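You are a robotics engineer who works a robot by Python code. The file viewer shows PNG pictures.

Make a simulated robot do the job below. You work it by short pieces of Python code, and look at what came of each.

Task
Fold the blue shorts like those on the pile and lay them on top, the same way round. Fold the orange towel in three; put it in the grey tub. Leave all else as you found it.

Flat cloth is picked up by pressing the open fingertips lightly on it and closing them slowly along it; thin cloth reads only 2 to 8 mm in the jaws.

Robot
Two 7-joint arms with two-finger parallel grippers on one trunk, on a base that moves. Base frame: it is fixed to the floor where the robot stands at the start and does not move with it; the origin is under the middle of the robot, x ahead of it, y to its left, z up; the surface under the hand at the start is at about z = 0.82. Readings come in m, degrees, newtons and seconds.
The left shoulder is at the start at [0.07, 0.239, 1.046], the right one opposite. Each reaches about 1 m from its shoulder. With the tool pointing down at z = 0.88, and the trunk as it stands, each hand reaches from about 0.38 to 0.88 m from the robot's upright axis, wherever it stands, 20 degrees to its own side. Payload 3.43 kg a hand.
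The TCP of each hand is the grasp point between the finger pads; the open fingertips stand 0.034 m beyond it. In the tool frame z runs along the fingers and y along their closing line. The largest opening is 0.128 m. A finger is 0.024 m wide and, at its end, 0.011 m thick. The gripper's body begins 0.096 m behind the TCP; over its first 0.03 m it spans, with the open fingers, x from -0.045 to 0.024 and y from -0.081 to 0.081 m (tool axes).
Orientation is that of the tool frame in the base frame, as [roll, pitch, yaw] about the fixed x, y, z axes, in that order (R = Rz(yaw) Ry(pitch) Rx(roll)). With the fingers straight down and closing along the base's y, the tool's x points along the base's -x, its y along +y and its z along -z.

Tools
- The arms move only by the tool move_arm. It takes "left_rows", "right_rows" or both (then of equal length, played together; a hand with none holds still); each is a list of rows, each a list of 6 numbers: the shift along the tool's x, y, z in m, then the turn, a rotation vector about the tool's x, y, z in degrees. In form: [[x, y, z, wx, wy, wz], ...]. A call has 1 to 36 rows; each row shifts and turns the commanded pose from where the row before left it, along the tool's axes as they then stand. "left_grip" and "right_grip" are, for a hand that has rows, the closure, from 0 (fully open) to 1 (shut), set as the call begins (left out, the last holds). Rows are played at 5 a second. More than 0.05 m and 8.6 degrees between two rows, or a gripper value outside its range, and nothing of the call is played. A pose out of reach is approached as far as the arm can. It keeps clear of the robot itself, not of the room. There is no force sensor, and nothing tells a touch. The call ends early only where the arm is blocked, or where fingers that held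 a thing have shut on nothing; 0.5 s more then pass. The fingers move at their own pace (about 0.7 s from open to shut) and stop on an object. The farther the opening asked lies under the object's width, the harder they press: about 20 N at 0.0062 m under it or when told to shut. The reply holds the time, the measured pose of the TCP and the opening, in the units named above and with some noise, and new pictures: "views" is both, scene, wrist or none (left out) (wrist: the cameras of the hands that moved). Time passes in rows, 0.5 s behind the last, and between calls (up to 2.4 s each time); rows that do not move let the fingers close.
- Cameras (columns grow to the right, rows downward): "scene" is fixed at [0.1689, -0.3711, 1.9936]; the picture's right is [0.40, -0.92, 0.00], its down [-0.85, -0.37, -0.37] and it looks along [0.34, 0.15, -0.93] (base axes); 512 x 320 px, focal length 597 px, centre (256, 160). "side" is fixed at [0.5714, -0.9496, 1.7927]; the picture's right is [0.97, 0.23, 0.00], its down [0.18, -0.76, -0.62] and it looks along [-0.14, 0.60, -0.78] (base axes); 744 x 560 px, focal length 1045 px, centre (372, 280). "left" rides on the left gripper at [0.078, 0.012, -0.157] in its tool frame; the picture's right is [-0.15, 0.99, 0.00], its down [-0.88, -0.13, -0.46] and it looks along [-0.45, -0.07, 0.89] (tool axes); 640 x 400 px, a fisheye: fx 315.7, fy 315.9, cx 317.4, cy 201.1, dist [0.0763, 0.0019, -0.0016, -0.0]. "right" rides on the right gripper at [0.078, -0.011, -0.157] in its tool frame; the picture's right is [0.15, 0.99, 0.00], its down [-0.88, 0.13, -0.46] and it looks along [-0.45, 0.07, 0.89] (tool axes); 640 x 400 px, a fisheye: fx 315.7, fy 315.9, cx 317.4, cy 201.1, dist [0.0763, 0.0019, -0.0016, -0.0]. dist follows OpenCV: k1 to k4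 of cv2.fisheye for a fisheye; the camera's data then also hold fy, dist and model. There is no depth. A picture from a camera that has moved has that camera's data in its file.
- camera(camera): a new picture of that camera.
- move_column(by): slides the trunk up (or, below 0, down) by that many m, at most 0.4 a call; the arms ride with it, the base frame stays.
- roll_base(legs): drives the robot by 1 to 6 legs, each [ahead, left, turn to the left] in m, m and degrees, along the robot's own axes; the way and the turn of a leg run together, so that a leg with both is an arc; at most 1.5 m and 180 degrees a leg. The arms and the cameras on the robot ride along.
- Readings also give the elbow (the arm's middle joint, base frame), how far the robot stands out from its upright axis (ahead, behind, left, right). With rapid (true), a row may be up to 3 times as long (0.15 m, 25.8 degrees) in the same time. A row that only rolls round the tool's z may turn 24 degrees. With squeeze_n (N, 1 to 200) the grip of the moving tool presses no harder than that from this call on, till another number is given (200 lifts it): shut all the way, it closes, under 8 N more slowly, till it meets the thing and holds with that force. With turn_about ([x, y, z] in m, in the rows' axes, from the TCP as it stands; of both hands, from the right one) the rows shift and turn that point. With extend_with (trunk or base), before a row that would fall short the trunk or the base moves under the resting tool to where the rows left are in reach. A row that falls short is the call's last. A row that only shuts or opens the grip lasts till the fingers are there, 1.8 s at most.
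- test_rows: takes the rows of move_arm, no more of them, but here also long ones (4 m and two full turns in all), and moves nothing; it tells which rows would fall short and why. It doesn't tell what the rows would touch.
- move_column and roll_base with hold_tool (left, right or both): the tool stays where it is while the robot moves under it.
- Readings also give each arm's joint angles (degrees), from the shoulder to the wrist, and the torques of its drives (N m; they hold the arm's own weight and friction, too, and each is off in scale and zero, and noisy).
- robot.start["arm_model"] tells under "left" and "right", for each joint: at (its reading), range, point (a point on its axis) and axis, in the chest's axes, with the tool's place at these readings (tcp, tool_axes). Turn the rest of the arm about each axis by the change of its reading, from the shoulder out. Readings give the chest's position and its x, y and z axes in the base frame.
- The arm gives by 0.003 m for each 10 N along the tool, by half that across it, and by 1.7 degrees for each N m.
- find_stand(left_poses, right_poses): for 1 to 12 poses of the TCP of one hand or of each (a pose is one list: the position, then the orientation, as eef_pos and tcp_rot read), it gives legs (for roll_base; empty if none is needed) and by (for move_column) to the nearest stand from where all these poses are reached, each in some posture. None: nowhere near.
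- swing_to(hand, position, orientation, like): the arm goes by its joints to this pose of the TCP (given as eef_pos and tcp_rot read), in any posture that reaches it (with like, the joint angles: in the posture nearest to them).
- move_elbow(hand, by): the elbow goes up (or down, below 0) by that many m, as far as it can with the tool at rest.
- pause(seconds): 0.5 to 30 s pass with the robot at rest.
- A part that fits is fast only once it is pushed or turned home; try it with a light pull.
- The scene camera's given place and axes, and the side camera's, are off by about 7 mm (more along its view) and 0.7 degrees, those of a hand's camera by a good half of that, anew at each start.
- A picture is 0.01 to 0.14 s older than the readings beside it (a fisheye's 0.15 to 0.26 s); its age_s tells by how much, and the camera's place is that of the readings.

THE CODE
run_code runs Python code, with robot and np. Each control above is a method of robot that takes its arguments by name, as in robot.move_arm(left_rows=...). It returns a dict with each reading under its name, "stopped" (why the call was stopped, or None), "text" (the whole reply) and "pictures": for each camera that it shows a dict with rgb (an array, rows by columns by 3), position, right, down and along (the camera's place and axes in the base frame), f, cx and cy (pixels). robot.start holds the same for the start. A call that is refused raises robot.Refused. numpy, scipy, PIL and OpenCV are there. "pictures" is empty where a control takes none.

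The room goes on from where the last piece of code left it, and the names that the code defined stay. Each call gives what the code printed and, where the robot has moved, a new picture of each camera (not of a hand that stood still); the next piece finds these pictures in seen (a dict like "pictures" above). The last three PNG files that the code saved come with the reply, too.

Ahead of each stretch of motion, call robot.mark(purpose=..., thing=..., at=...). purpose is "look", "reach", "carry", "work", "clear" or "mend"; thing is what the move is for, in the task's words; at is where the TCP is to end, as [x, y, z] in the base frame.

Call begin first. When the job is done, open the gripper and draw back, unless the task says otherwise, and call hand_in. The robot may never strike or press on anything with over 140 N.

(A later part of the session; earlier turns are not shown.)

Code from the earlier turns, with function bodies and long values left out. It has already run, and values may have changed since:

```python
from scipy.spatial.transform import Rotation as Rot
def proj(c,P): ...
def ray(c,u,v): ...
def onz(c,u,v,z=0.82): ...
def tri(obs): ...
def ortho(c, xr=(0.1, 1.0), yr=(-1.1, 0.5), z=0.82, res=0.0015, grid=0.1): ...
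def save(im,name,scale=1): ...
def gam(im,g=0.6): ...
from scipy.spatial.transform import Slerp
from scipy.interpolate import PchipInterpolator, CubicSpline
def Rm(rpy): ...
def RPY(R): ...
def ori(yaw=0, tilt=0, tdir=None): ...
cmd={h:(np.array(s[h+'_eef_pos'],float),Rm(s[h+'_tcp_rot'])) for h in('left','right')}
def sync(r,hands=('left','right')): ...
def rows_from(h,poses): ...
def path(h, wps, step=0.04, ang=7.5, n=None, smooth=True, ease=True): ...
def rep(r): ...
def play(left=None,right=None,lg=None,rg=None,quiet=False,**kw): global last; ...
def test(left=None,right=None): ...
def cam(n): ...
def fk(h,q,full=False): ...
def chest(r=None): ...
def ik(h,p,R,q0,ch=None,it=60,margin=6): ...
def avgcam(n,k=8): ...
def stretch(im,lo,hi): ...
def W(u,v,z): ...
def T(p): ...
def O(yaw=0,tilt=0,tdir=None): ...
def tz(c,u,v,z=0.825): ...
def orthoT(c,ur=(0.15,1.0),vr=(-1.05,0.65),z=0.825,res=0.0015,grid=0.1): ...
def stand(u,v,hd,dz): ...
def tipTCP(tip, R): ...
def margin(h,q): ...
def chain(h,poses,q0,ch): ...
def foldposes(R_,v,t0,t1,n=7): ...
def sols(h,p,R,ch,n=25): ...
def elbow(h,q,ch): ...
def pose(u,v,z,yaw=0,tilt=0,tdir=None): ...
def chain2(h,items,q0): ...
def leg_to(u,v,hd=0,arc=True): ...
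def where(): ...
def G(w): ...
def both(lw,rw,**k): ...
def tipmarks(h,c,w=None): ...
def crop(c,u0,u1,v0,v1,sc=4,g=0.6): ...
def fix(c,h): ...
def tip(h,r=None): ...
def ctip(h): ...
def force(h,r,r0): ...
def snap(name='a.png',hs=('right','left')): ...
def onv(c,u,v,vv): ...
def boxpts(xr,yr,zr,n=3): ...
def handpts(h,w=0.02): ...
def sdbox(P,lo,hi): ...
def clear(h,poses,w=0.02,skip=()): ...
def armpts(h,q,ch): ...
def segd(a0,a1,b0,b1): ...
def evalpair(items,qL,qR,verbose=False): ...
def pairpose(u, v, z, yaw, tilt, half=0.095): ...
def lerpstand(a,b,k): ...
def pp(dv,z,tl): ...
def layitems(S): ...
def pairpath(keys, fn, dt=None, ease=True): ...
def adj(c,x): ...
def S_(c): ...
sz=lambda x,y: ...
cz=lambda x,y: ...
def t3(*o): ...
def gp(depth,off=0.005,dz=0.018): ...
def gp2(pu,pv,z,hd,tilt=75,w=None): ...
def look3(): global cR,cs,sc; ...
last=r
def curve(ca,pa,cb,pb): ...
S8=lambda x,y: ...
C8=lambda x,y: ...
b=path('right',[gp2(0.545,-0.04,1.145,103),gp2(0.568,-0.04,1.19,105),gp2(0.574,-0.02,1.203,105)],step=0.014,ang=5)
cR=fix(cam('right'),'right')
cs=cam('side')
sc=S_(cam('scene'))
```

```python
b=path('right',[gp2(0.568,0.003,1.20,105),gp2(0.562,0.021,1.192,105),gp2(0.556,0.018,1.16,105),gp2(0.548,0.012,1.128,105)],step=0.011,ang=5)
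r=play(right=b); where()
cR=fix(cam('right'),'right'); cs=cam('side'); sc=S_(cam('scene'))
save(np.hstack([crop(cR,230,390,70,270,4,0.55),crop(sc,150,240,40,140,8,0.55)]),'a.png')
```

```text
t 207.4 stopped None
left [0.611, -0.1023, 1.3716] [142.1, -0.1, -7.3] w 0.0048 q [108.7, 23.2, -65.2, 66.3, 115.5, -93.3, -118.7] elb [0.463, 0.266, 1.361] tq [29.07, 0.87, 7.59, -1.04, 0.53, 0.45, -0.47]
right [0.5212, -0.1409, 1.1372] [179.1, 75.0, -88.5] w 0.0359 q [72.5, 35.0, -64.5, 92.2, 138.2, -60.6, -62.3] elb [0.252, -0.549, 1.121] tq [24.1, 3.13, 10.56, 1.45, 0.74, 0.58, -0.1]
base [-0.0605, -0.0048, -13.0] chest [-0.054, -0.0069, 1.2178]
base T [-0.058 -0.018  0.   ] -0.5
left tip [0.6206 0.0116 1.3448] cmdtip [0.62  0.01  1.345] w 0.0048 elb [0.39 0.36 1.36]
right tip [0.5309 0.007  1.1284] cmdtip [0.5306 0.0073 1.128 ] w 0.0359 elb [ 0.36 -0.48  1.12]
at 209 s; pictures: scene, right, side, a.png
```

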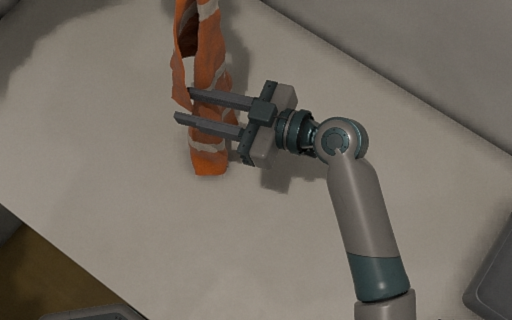

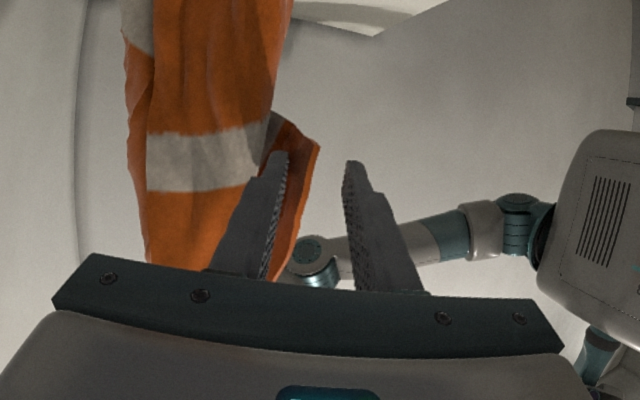

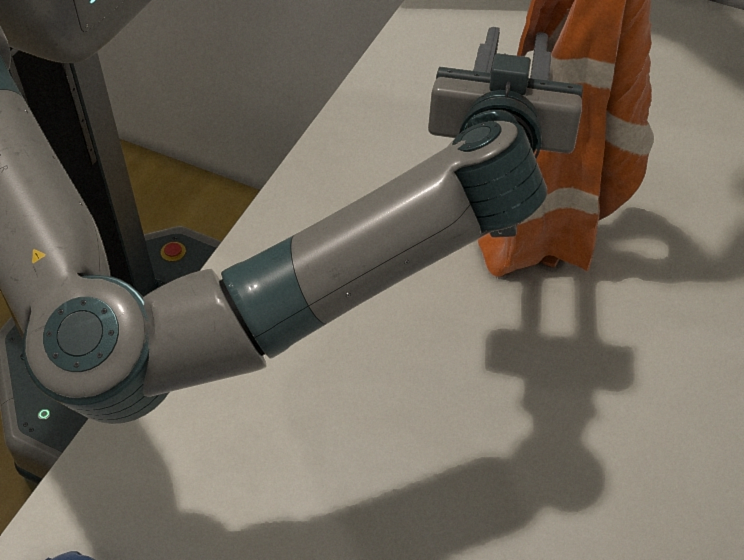

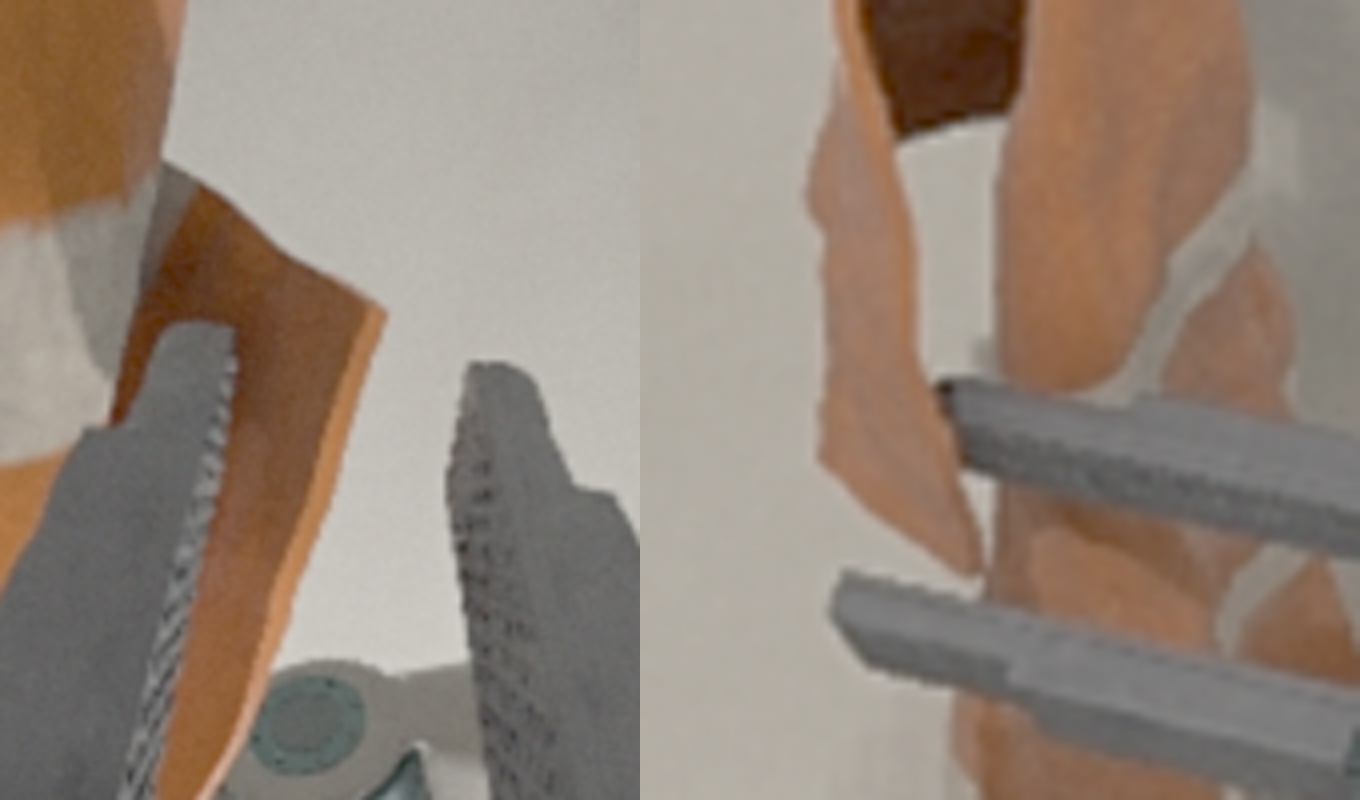

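```python
cR=fix(cam('right'),'right'); sc=S_(cam('scene'))
save(np.hstack([crop(cR,230,390,70,270,4,0.55),crop(sc,150,240,40,140,8,0.55)]),'a.png')
print(t3((cR,325.5,149.5),(sc,192.2,111.7)),t3((cR,283,118),(sc,172.5,97)))
```

```text
(array([ 0.533, -0.006,  1.111]), array([0.0028, 0.0028])) (array([0.546, 0.046, 1.092]), array([0.0021, 0.0021]))
at 209 s; pictures: a.png
```

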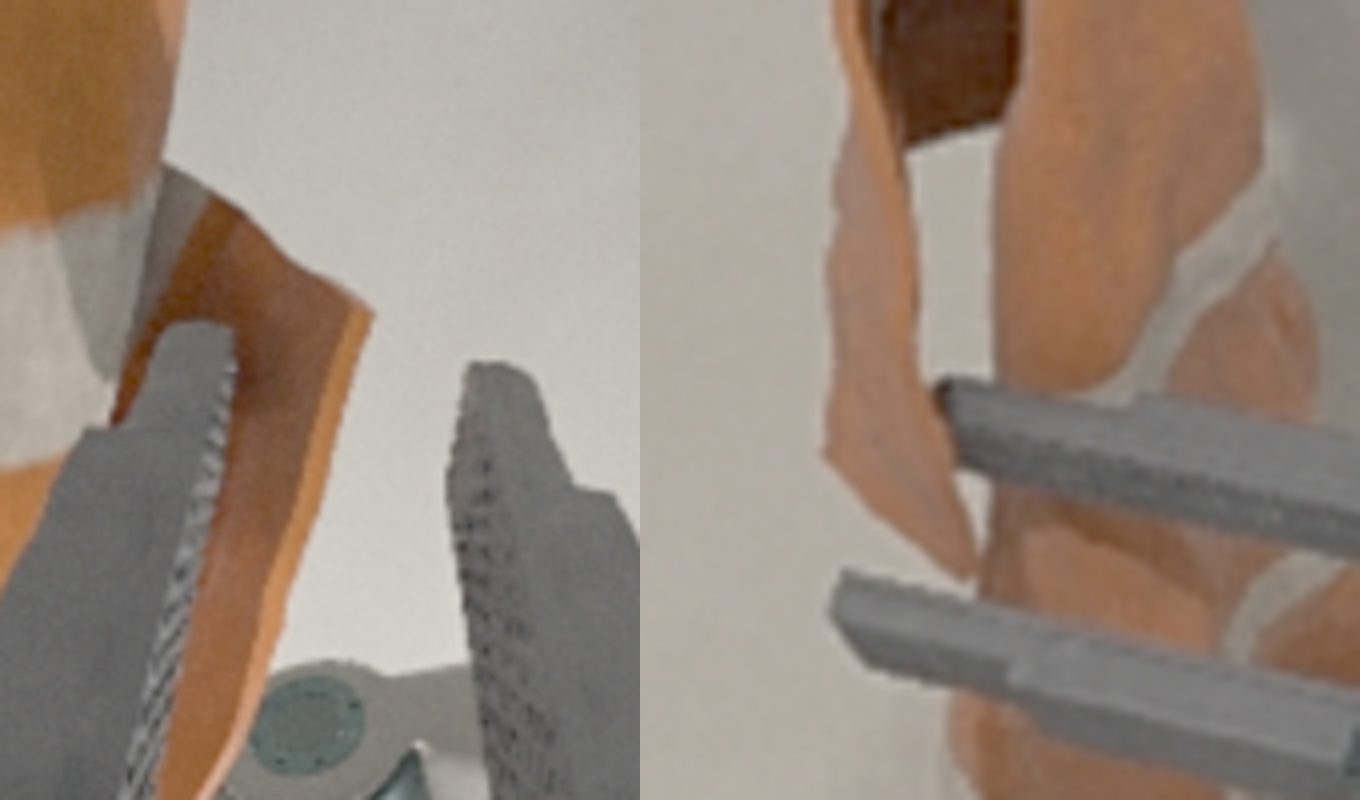

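```python
robot.mark(purpose='work',thing='orange towel: pinch the second corner',at=gp2(0.55,0.023,1.121,90,75,0.004)[0].tolist())
b=path('right',[gp2(0.551,0.023,1.121,90)],step=0.008,ang=5)
r=play(right=b,quiet=True)
im1=np.hstack([crop(cam('right'),230,390,70,270,4,0.55),crop(cam('scene'),150,240,40,140,8,0.55)])
r=play(right=[gp2(0.548,0.024,1.121,90,75,0.004)],rg=1.0); where()
save(np.vstack([im1,np.hstack([crop(cam('right'),230,390,70,270,4,0.55),crop(cam('scene'),150,240,40,140,8,0.55)])]),'a.png')
```

```text
t 212.5 stopped None
left [0.6107, -0.1025, 1.3717] [142.1, -0.1, -7.3] w 0.0048 q [108.8, 23.1, -65.2, 66.2, 115.5, -93.4, -118.7] elb [0.463, 0.265, 1.361] tq [28.93, 1.46, 7.64, -1.57, 0.52, 0.4, -0.45]
right [0.5311, -0.1274, 1.1296] [179.1, 75.0, -103.4] w 0.0034 q [73.8, 39.4, -70.1, 103.4, 128.1, -39.7, -49.2] elb [0.231, -0.572, 1.13] tq [22.8, 2.51, 10.57, 2.22, 0.5, 0.84, -0.05]
base [-0.0605, -0.0048, -13.0] chest [-0.0543, -0.007, 1.2175]
base T [-0.058 -0.018  0.   ] -0.5
left tip [0.6203 0.0113 1.3449] cmdtip [0.62  0.01  1.345] w 0.0048 elb [0.39 0.36 1.36]
right tip [0.5461 0.0234 1.1208] cmdtip [0.546 0.024 1.121] w 0.0034 elb [ 0.35 -0.51  1.13]
at 213 s; pictures: scene, right, side, a.png
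```

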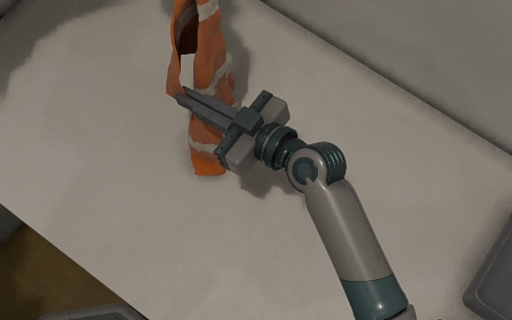

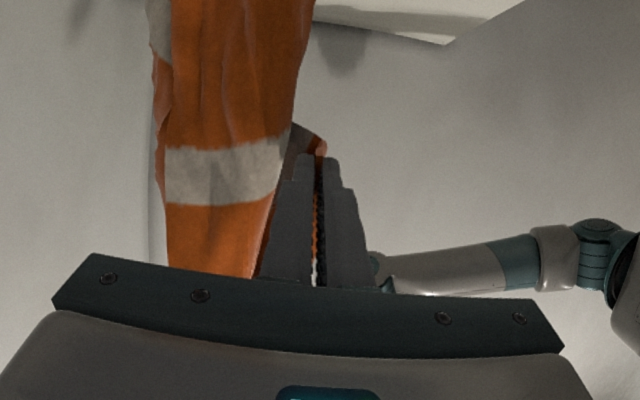

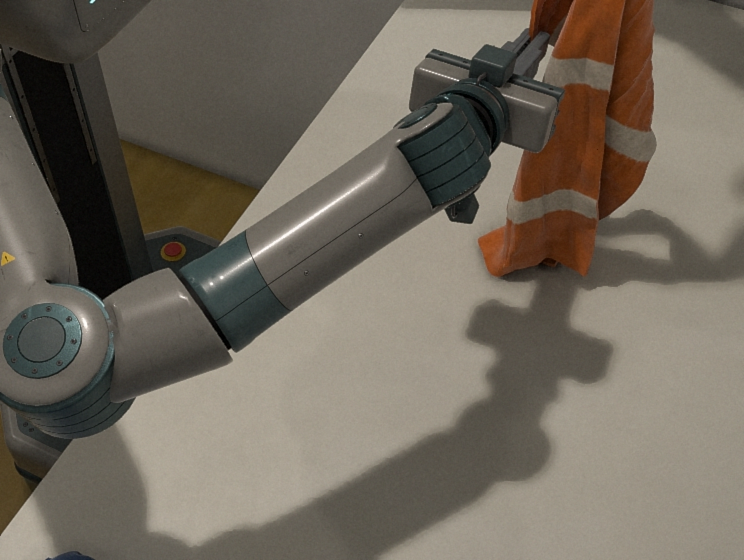

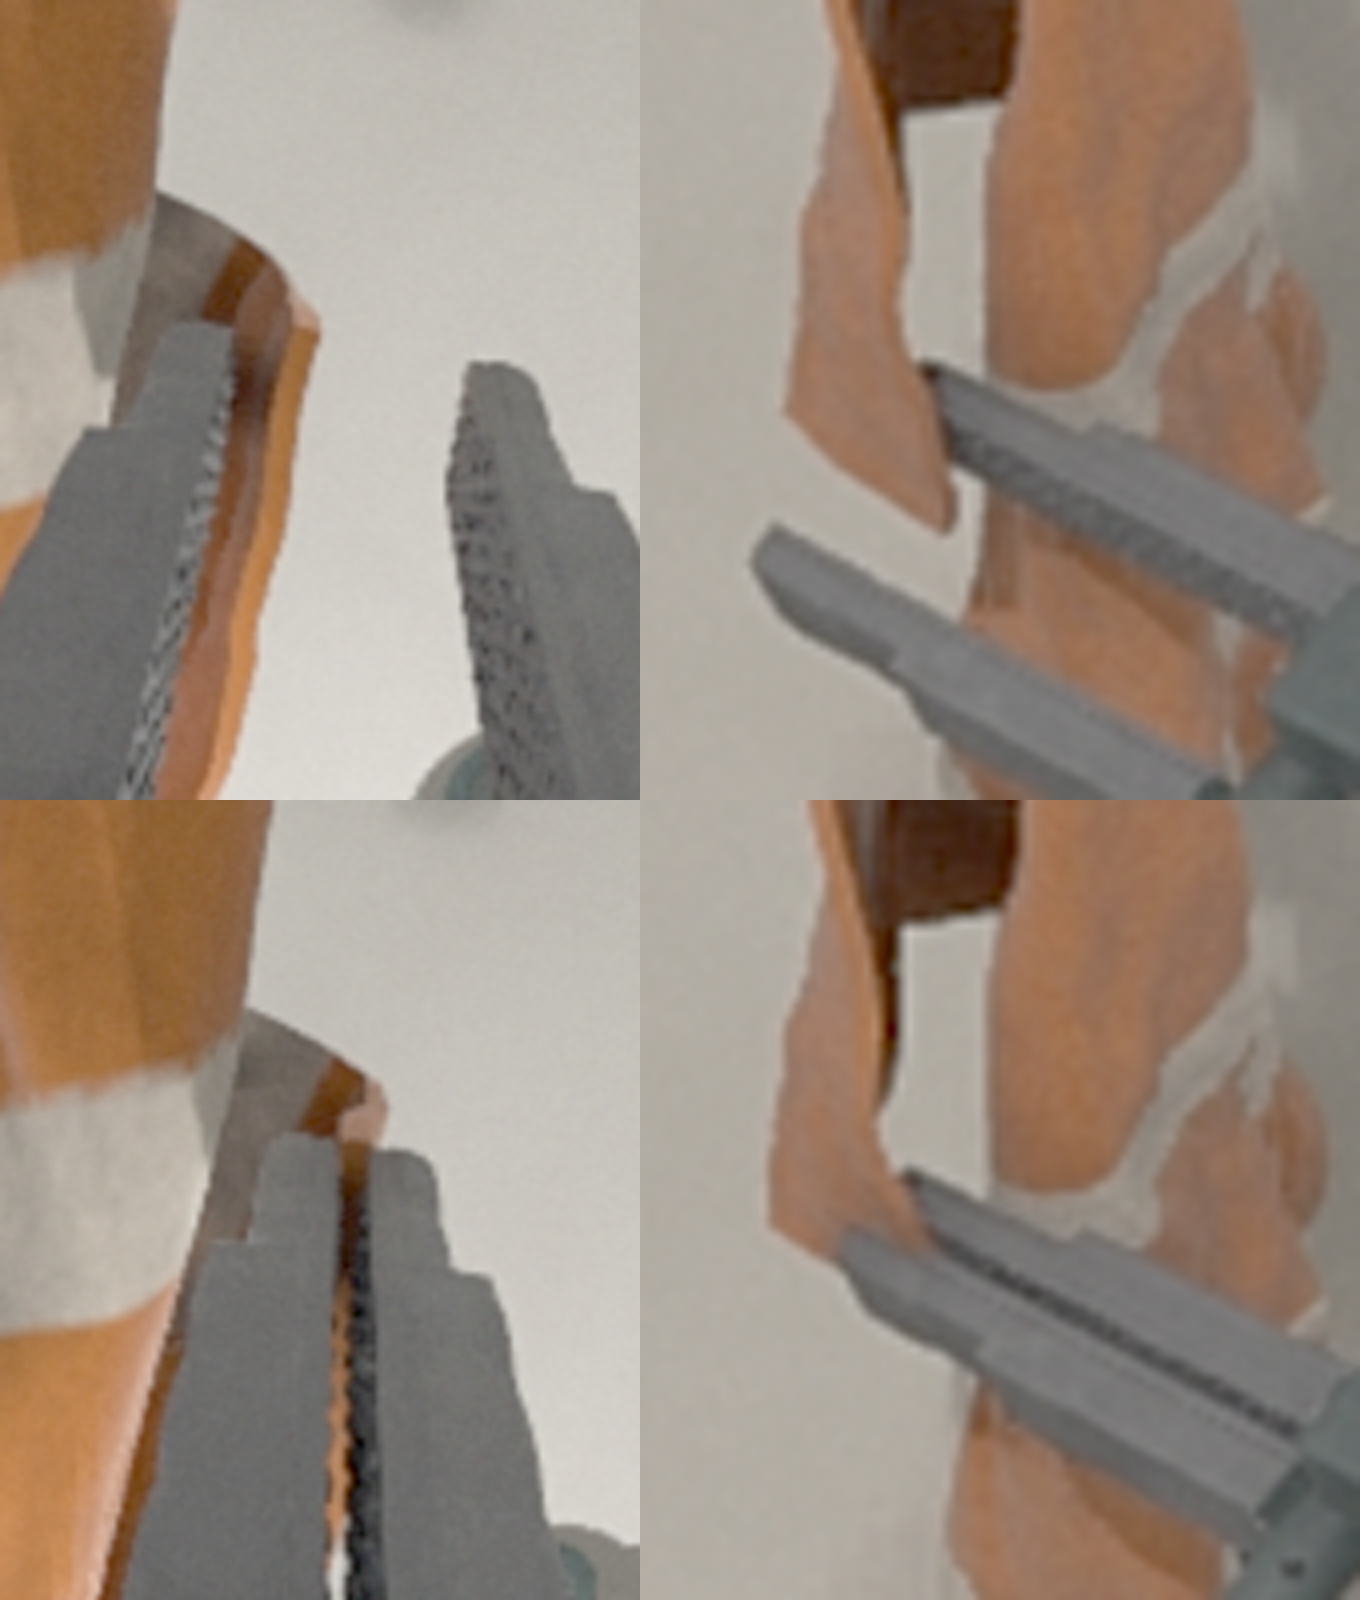

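```python
robot.mark(purpose='work',thing='orange towel: spread it between the hands',at=pose(0.68,-0.135,1.38,90,40,0)[0].tolist())
LK=[cmd['left'],pose(0.63,0.05,1.355,-150,36,-60),pose(0.655,0.085,1.372,-115,38,-25),pose(0.68,0.10,1.38,-90,40,0)]
RK=[cmd['right'],pose(0.565,-0.075,1.185,90,58,80),pose(0.63,-0.125,1.29,90,40,45),pose(0.68,-0.135,1.38,90,40,0)]
def keyed(LK,RK,durs,ease=True):
    Tt=np.r_[0,np.cumsum(durs)]; N=int(round(Tt[-1])); u=np.arange(1,N+1)/N
    if ease and N>3: u=0.6*u+0.4*(0.5-0.5*np.cos(np.pi*u))
    out=[]
    for K in(LK,RK):
        tips=np.array([p+0.034*R.apply([0,0,1]) for p,R in K]); f=PchipInterpolator(Tt,tips); sl=Slerp(Tt,Rot.concatenate([k[1] for k in K]))
        ps=[]
        for x in np.clip(u*Tt[-1],0,Tt[-1]):
            R=sl(x); ps.append((f(x)-0.034*R.apply([0,0,1]),R))
        out.append(ps)
    return out
a,b=keyed(LK,RK,[7,8,7])
tipof=lambda x:T(x[0]+0.034*x[1].apply([0,0,1]))
print([round(float(np.linalg.norm(tipof(x)-tipof(y))),3) for x,y in zip(a,b)])
t=test(a,b); print(len(a),t)
o=evalpair([(x,y,chest()) for x,y in zip(a,b)],last['left_joint angles'],last['right_joint angles'])[0]; print(o)
if t.startswith('every'):
    r=play(a,b); where()
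```

```text
[0.232, 0.227, 0.224, 0.221, 0.219, 0.219, 0.22, 0.221, 0.222, 0.223, 0.224, 0.225, 0.226, 0.227, 0.227, 0.229, 0.23, 0.232, 0.233, 0.234, 0.235, 0.235]
22 every row is in reach
{'err': 0.0, 'm': 23.462, 'wall': 0.198, 'dd': 0.235, 'body': 0.56, 'ez': 1.139}
t 219.7 stopped None
left [0.6646, -0.0426, 1.4059] [140.0, 0.2, 77.6] w 0.0048 q [124.2, 24.7, -84.4, 82.1, 84.0, -92.3, -32.5] elb [0.418, 0.284, 1.446] tq [25.41, -0.4, 7.62, -5.69, -0.15, 0.19, -0.45]
right [0.6137, -0.2744, 1.4063] [-140.0, 0.0, -102.6] w 0.0032 q [128.7, 23.4, -92.3, 81.0, 89.2, -86.8, -32.6] elb [0.234, -0.462, 1.47] tq [23.3, -0.73, 9.48, -3.73, -0.62, 0.51, 0.02]
base [-0.0605, -0.0048, -13.0] chest [-0.0544, -0.0065, 1.2165]
base T [-0.058 -0.018  0.   ] -0.5
left tip [0.6799 0.1022 1.3799] cmdtip [0.68 0.1  1.38] w 0.0048 elb [0.35 0.37 1.45]
right tip [ 0.6804 -0.1351  1.3803] cmdtip [ 0.68  -0.135  1.38 ] w 0.0032 elb [ 0.33 -0.4   1.47]
at 220 s; pictures: scene, right, left, side
```

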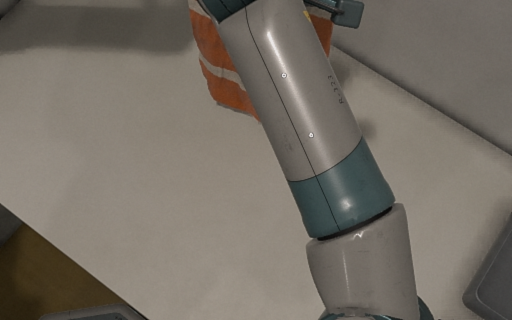

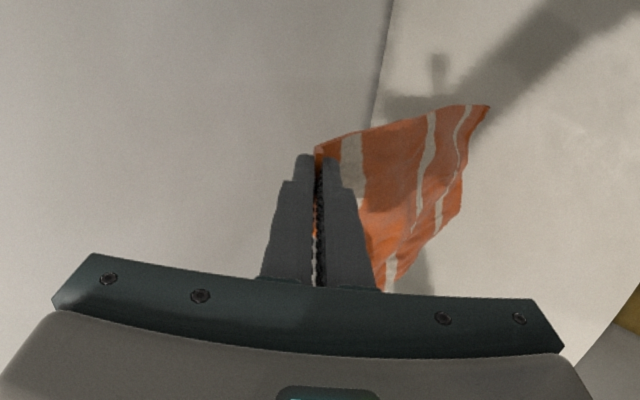

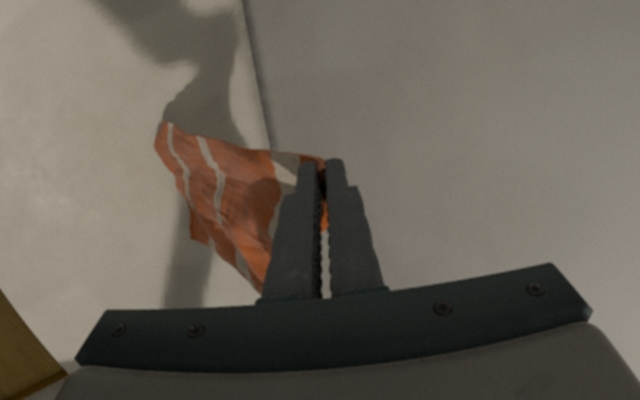

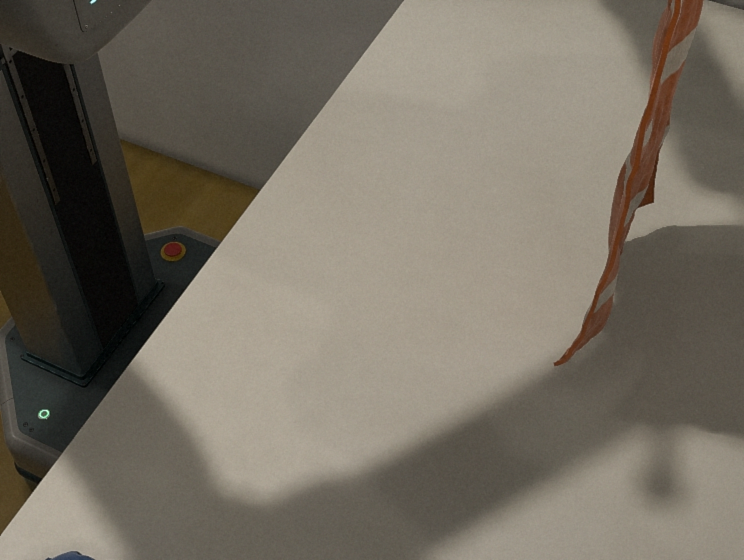

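```python
r=robot.pause(seconds=1.0); last=r
cR=fix(cam('right'),'right'); cs=cam('side'); cL=fix(cam('left'),'left'); sc=S_(cam('scene'))
save(np.hstack([crop(cR,300,520,80,300,3,0.55),crop(cL,130,350,90,310,3,0.55)]),'a.png')
save(crop(cs,520,740,0,400,2.5,0.55),'b.png')
```

```text
at 224 s; pictures: scene, side, a.png, b.png
```

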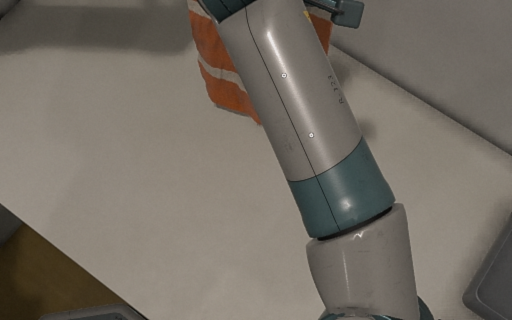

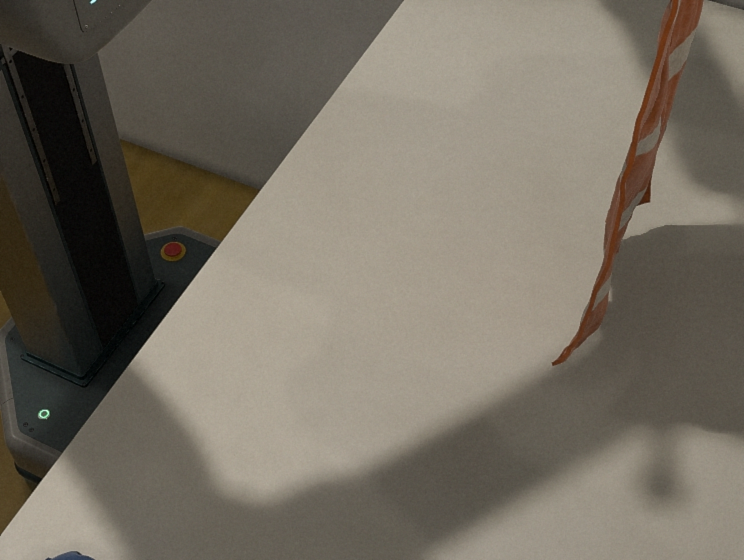

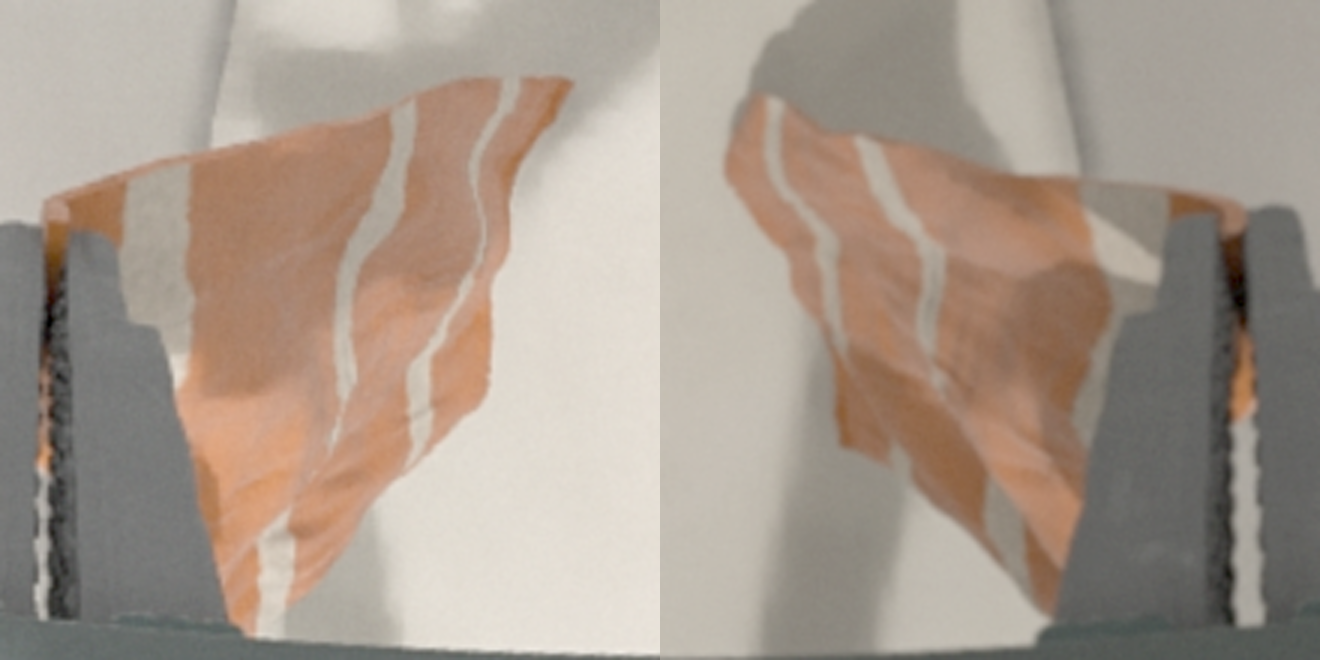

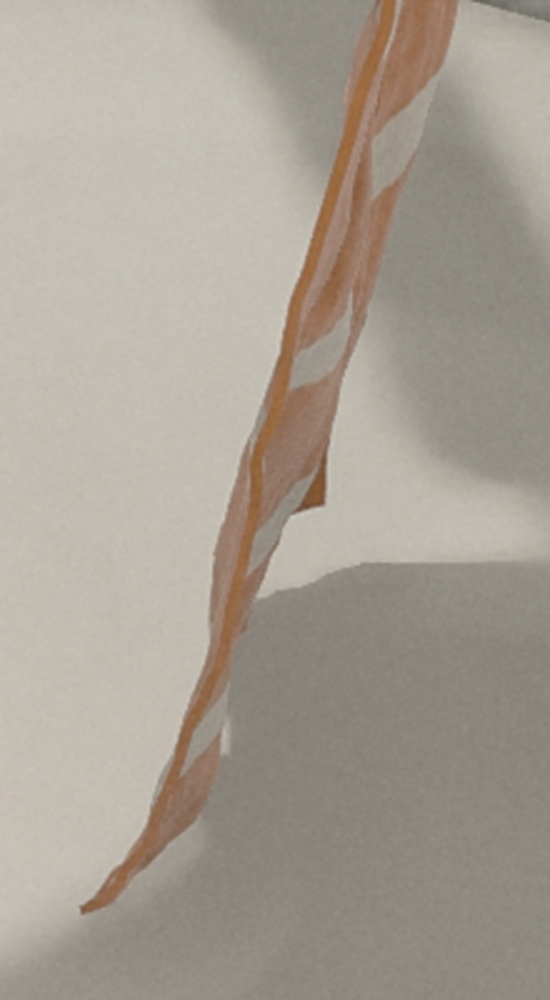

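```python
print('bottom right',t3((cs,553,364),(cR,491,107),(cL,190.5,238)))
print('bottom left',t3((cs,650,202),(cL,162,123)))
print('stripe3 right',t3((cs,590,312),(cR,470,106)),'stripe2 right',t3((cs,620,222),(cR,434,114)))
print('bottom bulge',t3((cL,152,147),(cR,463,213)))
print('stripe1 right', t3((cs,637,150),(cR,352,137)))
```

```text
bottom right (array([ 0.666, -0.163,  0.856]), array([0.0069, 0.0122, 0.0071]))
bottom left (array([0.692, 0.111, 0.865]), array([0.0026, 0.0026]))
stripe3 right (array([ 0.686, -0.171,  0.98 ]), array([0.0062, 0.0062])) stripe2 right (array([ 0.697, -0.159,  1.106]), array([0.0022, 0.0022]))
bottom bulge (array([0.654, 0.066, 0.838]), array([0.0046, 0.0046]))
stripe1 right (array([ 0.717, -0.148,  1.22 ]), array([0.0373, 0.0373]))
at 224 s; pictures: none, as the robot has not moved
```

```python
def tw(u,z,tilt,vc=-0.017,half=0.129): return pose(u,vc+half,z,-90,tilt,0),pose(u,vc-half,z,90,tilt,0)
robot.mark(purpose='work',thing='orange towel: lay it out flat',at=tw(0.46,1.03,15)[1][0].tolist())
a,b=pairpath([(0.68,1.38,40,-0.017,0.1175),(0.79,1.378,52,-0.017,0.127),(0.835,1.362,55,-0.017,0.129),(0.825,1.333,55,-0.017,0.129),(0.745,1.305,48,-0.017,0.129),(0.60,1.175,32,-0.017,0.129),(0.47,1.04,15,-0.017,0.129)],tw,0.022)
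t=test(a,b); print(len(a),t)
o=evalpair([(x,y,chest()) for x,y in zip(a,b)],last['left_joint angles'],last['right_joint angles'])[0]; print(o)
if t.startswith('every') and len(a)<=36:
    r=play(a,b); where()
```

```text
29 every row is in reach
{'err': 0.0, 'm': 17.04, 'wall': 0.163, 'dd': 0.238, 'body': 0.47, 'ez': 1.305}
t 230.5 stopped None
left [0.4742, 0.009, 1.0729] [165.1, 0.0, 77.5] w 0.0048 q [104.5, 36.7, -92.3, 127.5, 88.0, -88.4, 1.2] elb [0.456, 0.358, 1.307] tq [22.07, 1.46, 8.67, -3.22, 0.19, -0.27, -0.37]
right [0.4187, -0.2422, 1.0731] [-165.1, 0.1, -102.6] w 0.0032 q [111.6, 34.9, -100.9, 126.8, 90.0, -80.9, 1.2] elb [0.244, -0.545, 1.347] tq [21.28, -0.64, 9.66, -1.44, -0.13, -0.08, 0.04]
base [-0.0605, -0.0048, -13.0] chest [-0.0549, -0.0065, 1.2169]
base T [-0.058 -0.018  0.   ] -0.5
left tip [0.4698 0.1114 1.04  ] cmdtip [0.47  0.112 1.04 ] w 0.0048 elb [0.37 0.45 1.31]
right tip [ 0.4699 -0.1458  1.0402] cmdtip [ 0.47  -0.146  1.04 ] w 0.0032 elb [ 0.36 -0.48  1.35]
at 231 s; pictures: scene, right, left, side
```

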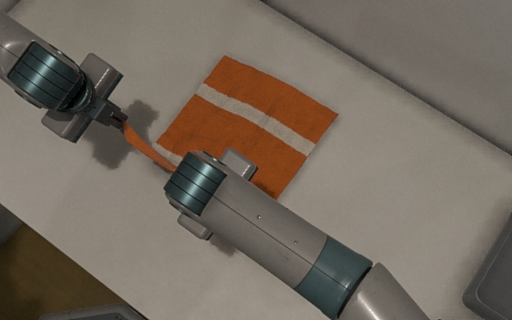

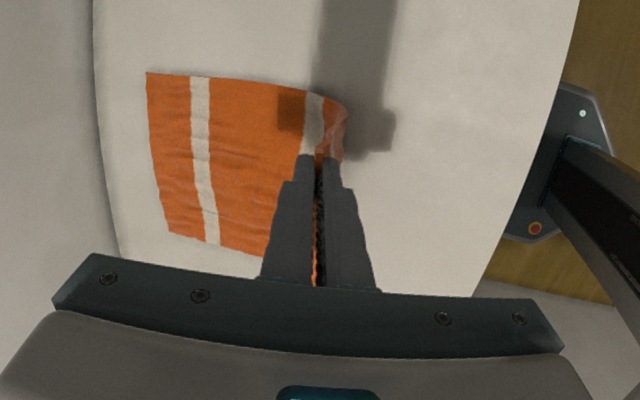

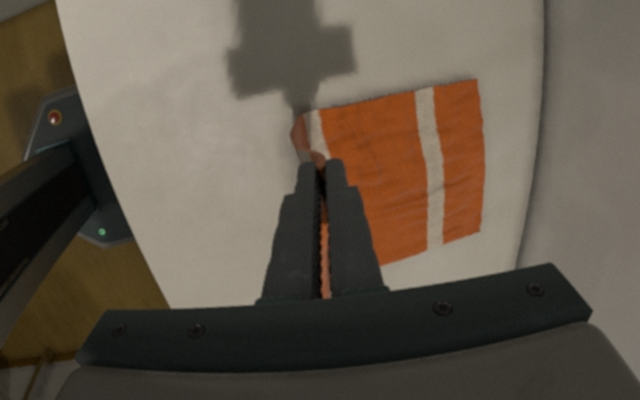

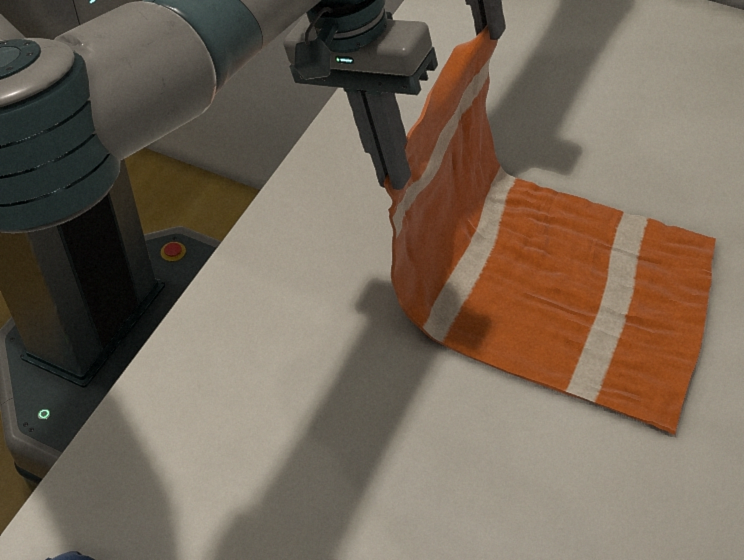

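```python
cs=avgcam('side',3); sc=S_(avgcam('scene',3))
print('far L',tz(cs,716,238,0.823),'far R',tz(cs,675,435,0.823),'far mid',tz(cs,706,335,0.823))
print('s3 L',tz(cs,647,217,0.823),tz(cs,624,211,0.823),'s3 R',tz(cs,595,403,0.823),tz(cs,567,391,0.823))
print('s2 L',tz(cs,516,178,0.824),tz(cs,499,167,0.828),'s2 R',tz(cs,444,345,0.824),tz(cs,423,329,0.828))
save(np.hstack([gam(orthoT(cs,(0.35,0.9),(-0.25,0.2),0.823,0.0007,0.05),0.6),gam(orthoT(sc,(0.35,0.9),(-0.25,0.2),0.823,0.0007,0.05),0.6)]),'a.png')
```

```text
far L [0.7806 0.1297 0.823 ] far R [ 0.8102 -0.1612  0.823 ] far mid [ 0.8067 -0.0189  0.823 ]
s3 L [0.6947 0.1265 0.823 ] [0.666  0.1238 0.823 ] s3 R [ 0.7214 -0.16    0.823 ] [ 0.6891 -0.1587  0.823 ]
s2 L [0.5244 0.1177 0.824 ] [0.4987 0.1228 0.828 ] s2 R [ 0.5442 -0.1615  0.824 ] [ 0.5148 -0.1542  0.828 ]
at 231 s; pictures: a.png
```

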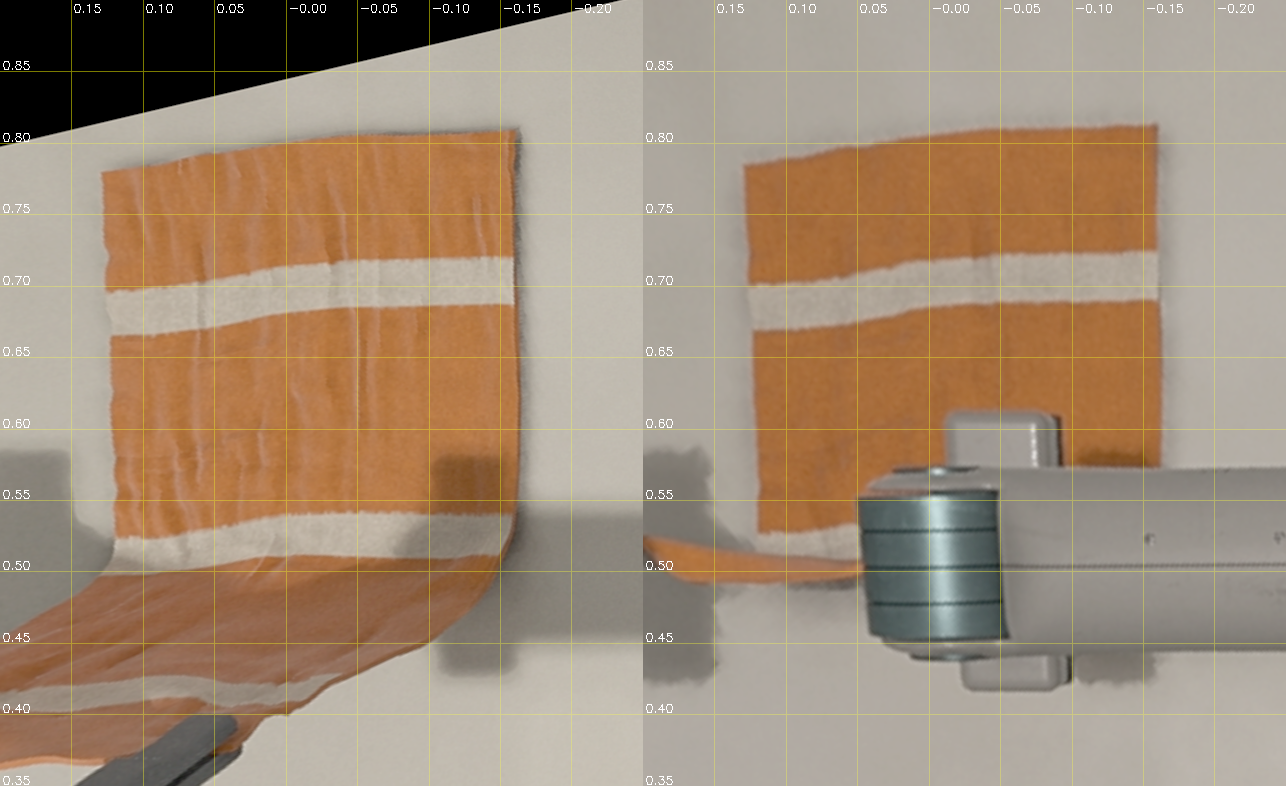

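```python
def tw2(uL,zL,uR,zR,tilt,vc=-0.017,half=0.129): return pose(uL,vc+half,zL,-90,tilt,0),pose(uR,vc-half,zR,90,tilt,0)
robot.mark(purpose='work',thing='orange towel: fold the first third over',at=tw2(0.49,0.835,0.51,0.835,-35)[1][0].tolist())
a,b=pairpath([(0.47,1.04,0.47,1.04,15),(0.39,1.0,0.375,1.01,0),(0.335,0.958,0.32,0.972,-10)],tw2,0.018)
t=test(a,b); print(len(a),t)
o=evalpair([(x,y,chest()) for x,y in zip(a,b)],last['left_joint angles'],last['right_joint angles'])[0]; print(o)
if t.startswith('every') and o['wall']>0.11:
    r=play(a,b); where()
    cs=cam('side'); save(gam(orthoT(cs,(0.25,0.8),(-0.25,0.2),0.823,0.0007,0.05),0.6),'a.png')
```

```text
9 every row is in reach
{'err': 0.0, 'm': 10.436, 'wall': 0.162, 'dd': 0.258, 'body': 0.439, 'ez': 1.246}
t 233.6 stopped None
left [0.3572, 0.0351, 0.9916] [-170.1, -0.1, 77.6] w 0.0048 q [95.5, 36.7, -95.0, 132.2, 101.8, -84.9, 4.9] elb [0.465, 0.356, 1.25] tq [22.24, 1.63, 8.49, -0.8, 0.49, -0.2, -0.4]
right [0.2864, -0.213, 1.0058] [169.9, -0.1, -102.7] w 0.0032 q [103.8, 34.8, -102.0, 134.0, 105.5, -78.4, 5.4] elb [0.259, -0.547, 1.299] tq [19.1, -1.47, 7.85, -0.89, 0.38, -0.08, -0.03]
base [-0.0605, -0.0048, -13.0] chest [-0.055, -0.0064, 1.2173]
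base T [-0.058 -0.018  0.   ] -0.5
left tip [0.3353 0.1116 0.9581] cmdtip [0.335 0.112 0.958] w 0.0048 elb [0.38 0.45 1.25]
right tip [ 0.3198 -0.146   0.9723] cmdtip [ 0.32  -0.146  0.972] w 0.0032 elb [ 0.37 -0.48  1.3 ]
at 234 s; pictures: scene, right, left, side, a.png
```

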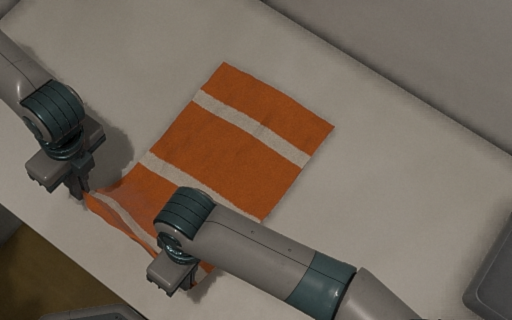

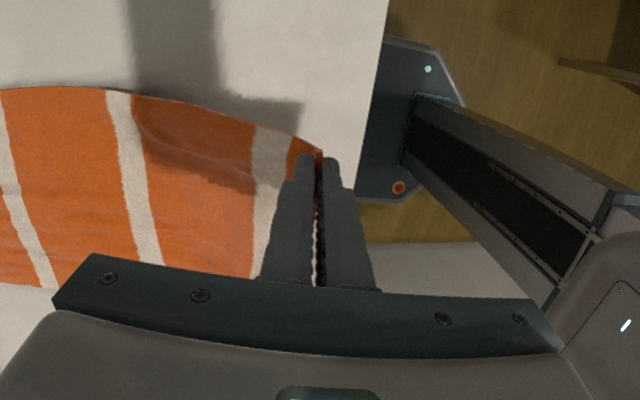

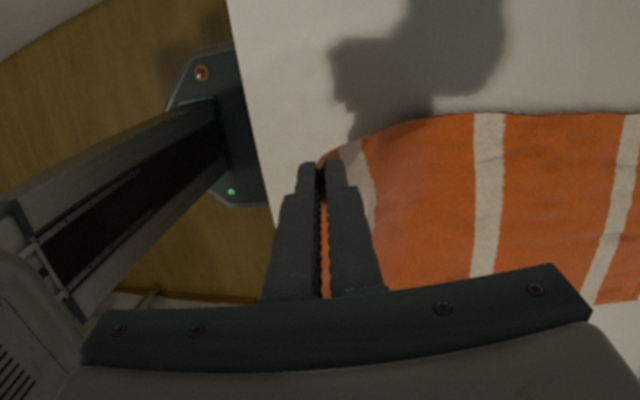

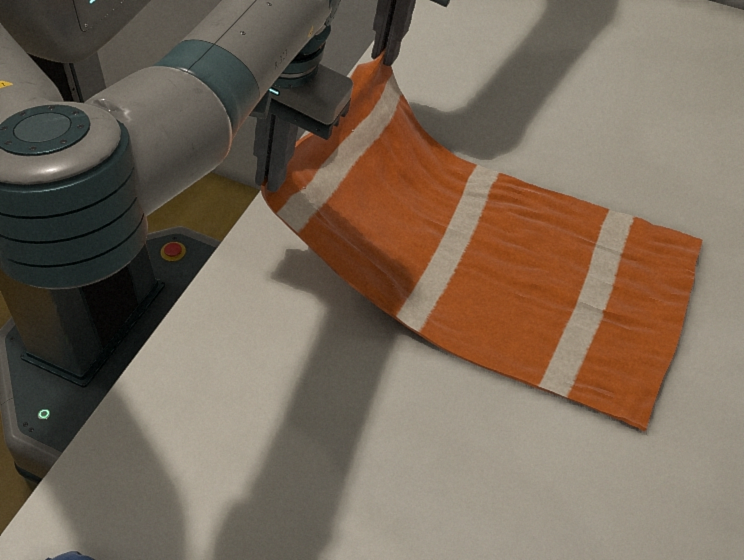

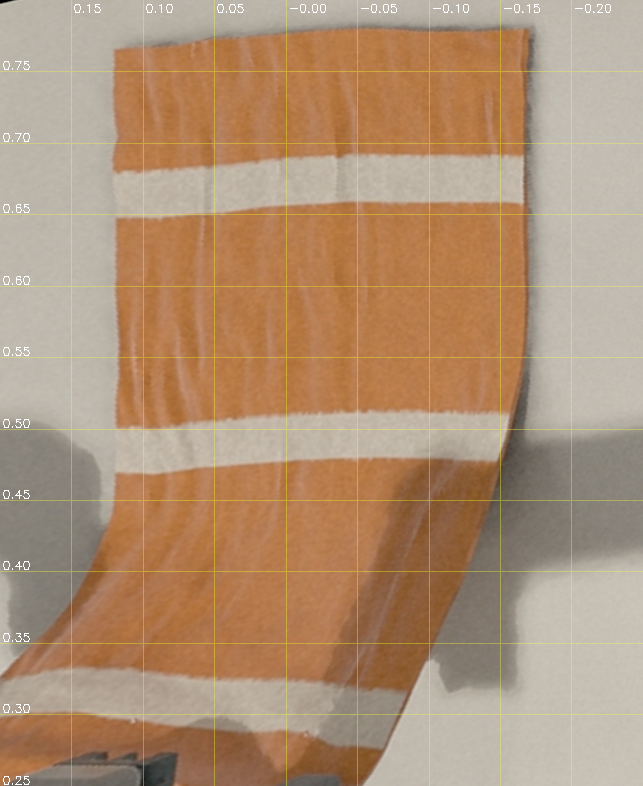

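```python
import inspect
print(where()); print(tip('left'),tip('right'))
cs=cam('side'); cc=cam('scene')
save(cs['rgb'],'side.png'); save(cc['rgb'],'scene.png')
```

```text
base T [-0.058 -0.018  0.   ] -0.5
left tip [0.3353 0.1116 0.9581] cmdtip [0.335 0.112 0.958] w 0.0048 elb [0.38 0.45 1.25]
right tip [ 0.3198 -0.146   0.9723] cmdtip [ 0.32  -0.146  0.972] w 0.0032 elb [ 0.37 -0.48  1.3 ]
None
[0.33529022 0.11162847 0.95810633] [ 0.31975018 -0.14600035  0.97232694]
at 234 s; pictures: side.png, scene.png
```

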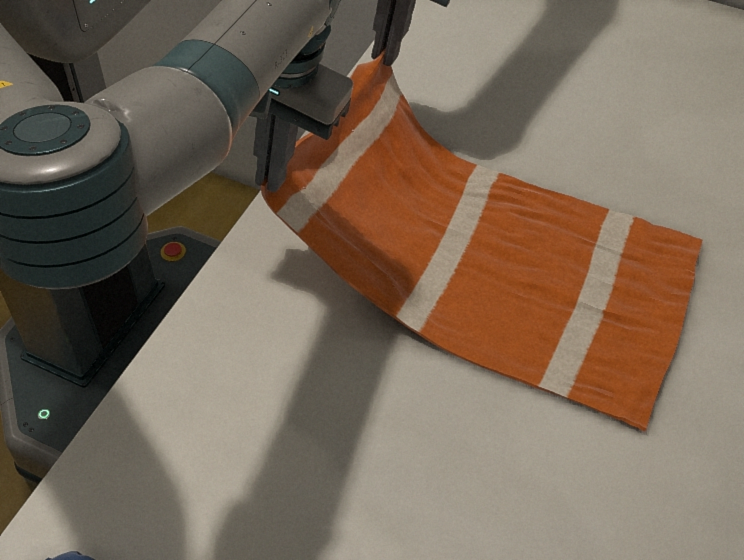

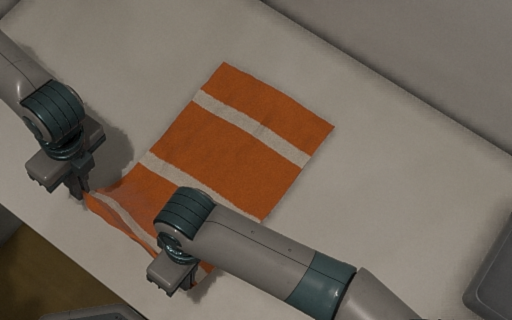

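```python
keys=[(0.335,0.958,0.32,0.972,-10),(0.375,0.952,0.375,0.967,-13),(0.425,0.938,0.437,0.954,-18),(0.475,0.893,0.495,0.902,-25),(0.515,0.855,0.542,0.858,-30)]
fin=[(0.515,0.855,0.542,0.858,-30),(0.545,0.838,0.575,0.838,-33),(0.60,0.84,0.63,0.84,-33),(0.62,0.92,0.64,0.92,-15)]
a,b=pairpath(keys,tw2,0.022); a2,b2=pairpath(fin,tw2,0.022)
print(len(a),len(a2)); print(test(a+a2,b+b2))
qL=np.array(last['left_joint angles']);qR=np.array(last['right_joint angles'])
print(evalpair([(x,y,chest()) for x,y in zip((a+a2)[::2],(b+b2)[::2])],qL,qR,True)[0])
print(clear('left',a+a2),clear('right',b+b2))
snap('a.png')
```

```text
13 9
right hand would fall short: row 17, 18 (row 17: the arm is stretched; short by 0.008 m and 0.0 degrees; another posture of the arm reaches the last pose; with extend_with the robot looks for a place from which the rows are in reach)
  L [ 95.  36. -95. 129. 102. -85.   2.] [0.38 0.45 1.25] R [ 103.   35. -102.  131.  106.  -79.    2.] [ 0.37 -0.48  1.3 ] 0.0 0.26 0.45
  L [ 94.  36. -95. 123. 104. -86.  -3.] [0.38 0.45 1.24] R [ 102.   35. -102.  123.  108.  -81.   -6.] [ 0.38 -0.48  1.29] 0.0 0.26 0.5
  L [ 93.  34. -96. 114. 106. -88. -11.] [0.39 0.44 1.23] R [ 100.   33. -103.  112.  111.  -84.  -15.] [ 0.38 -0.46  1.28] 0.0 0.26 0.55
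  L [ 91.  32. -97. 103. 108. -90. -19.] [0.4  0.42 1.22] R [  97.   30. -103.  100.  113.  -87.  -24.] [ 0.4  -0.44  1.26] 0.0 0.26 0.59
  L [  89.   28. -100.   92.  110.  -91.  -28.] [0.41 0.4  1.2 ] R [  93.   26. -104.   87.  114.  -89.  -32.] [ 0.41 -0.41  1.23] 0.0 0.26 0.61
  L [  88.   24. -104.   81.  114.  -91.  -35.] [0.42 0.37 1.2 ] R [  90.   21. -107.   75.  117.  -91.  -40.] [ 0.42 -0.38  1.21] 0.0 0.26 0.6
  L [  88.   21. -107.   73.  117.  -91.  -41.] [0.43 0.34 1.19] R [  89.   17. -111.   64.  120.  -92.  -48.] [ 0.43 -0.35  1.2 ] 0.0 0.26 0.59
  L [  87.   16. -113.   61.  122.  -93.  -50.] [0.44 0.31 1.18] R [  88.   10. -118.   48.  126.  -95.  -58.] [ 0.44 -0.3   1.18] 0.0 0.26 0.57
  L [  87.    7. -121.   40.  129.  -97.  -62.] [0.44 0.24 1.18] R [  82.   -4. -123.   14.  130. -106.  -75.] [ 0.43 -0.2   1.14] 0.007 0.26 0.52
  L [  88.    5. -123.   35.  130.  -98.  -65.] [0.44 0.23 1.19] R [  85.   -3. -125.   16.  131. -104.  -74.] [ 0.44 -0.21  1.16] 0.009 0.26 0.53
  L [  98.   12. -122.   56.  126.  -86.  -55.] [0.44 0.29 1.26] R [  96.    8. -122.   47.  127.  -89.  -60.] [ 0.44 -0.29  1.24] 0.0 0.26 0.56
{'err': 0.011, 'm': 8.702, 'wall': 0.163, 'dd': 0.258, 'body': 0.455, 'ez': 1.142}
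{('finger', 'table'): (0.025, 15)} {('finger', 'table'): (0.025, 15)}
at 234 s; pictures: scene, side, a.png
```

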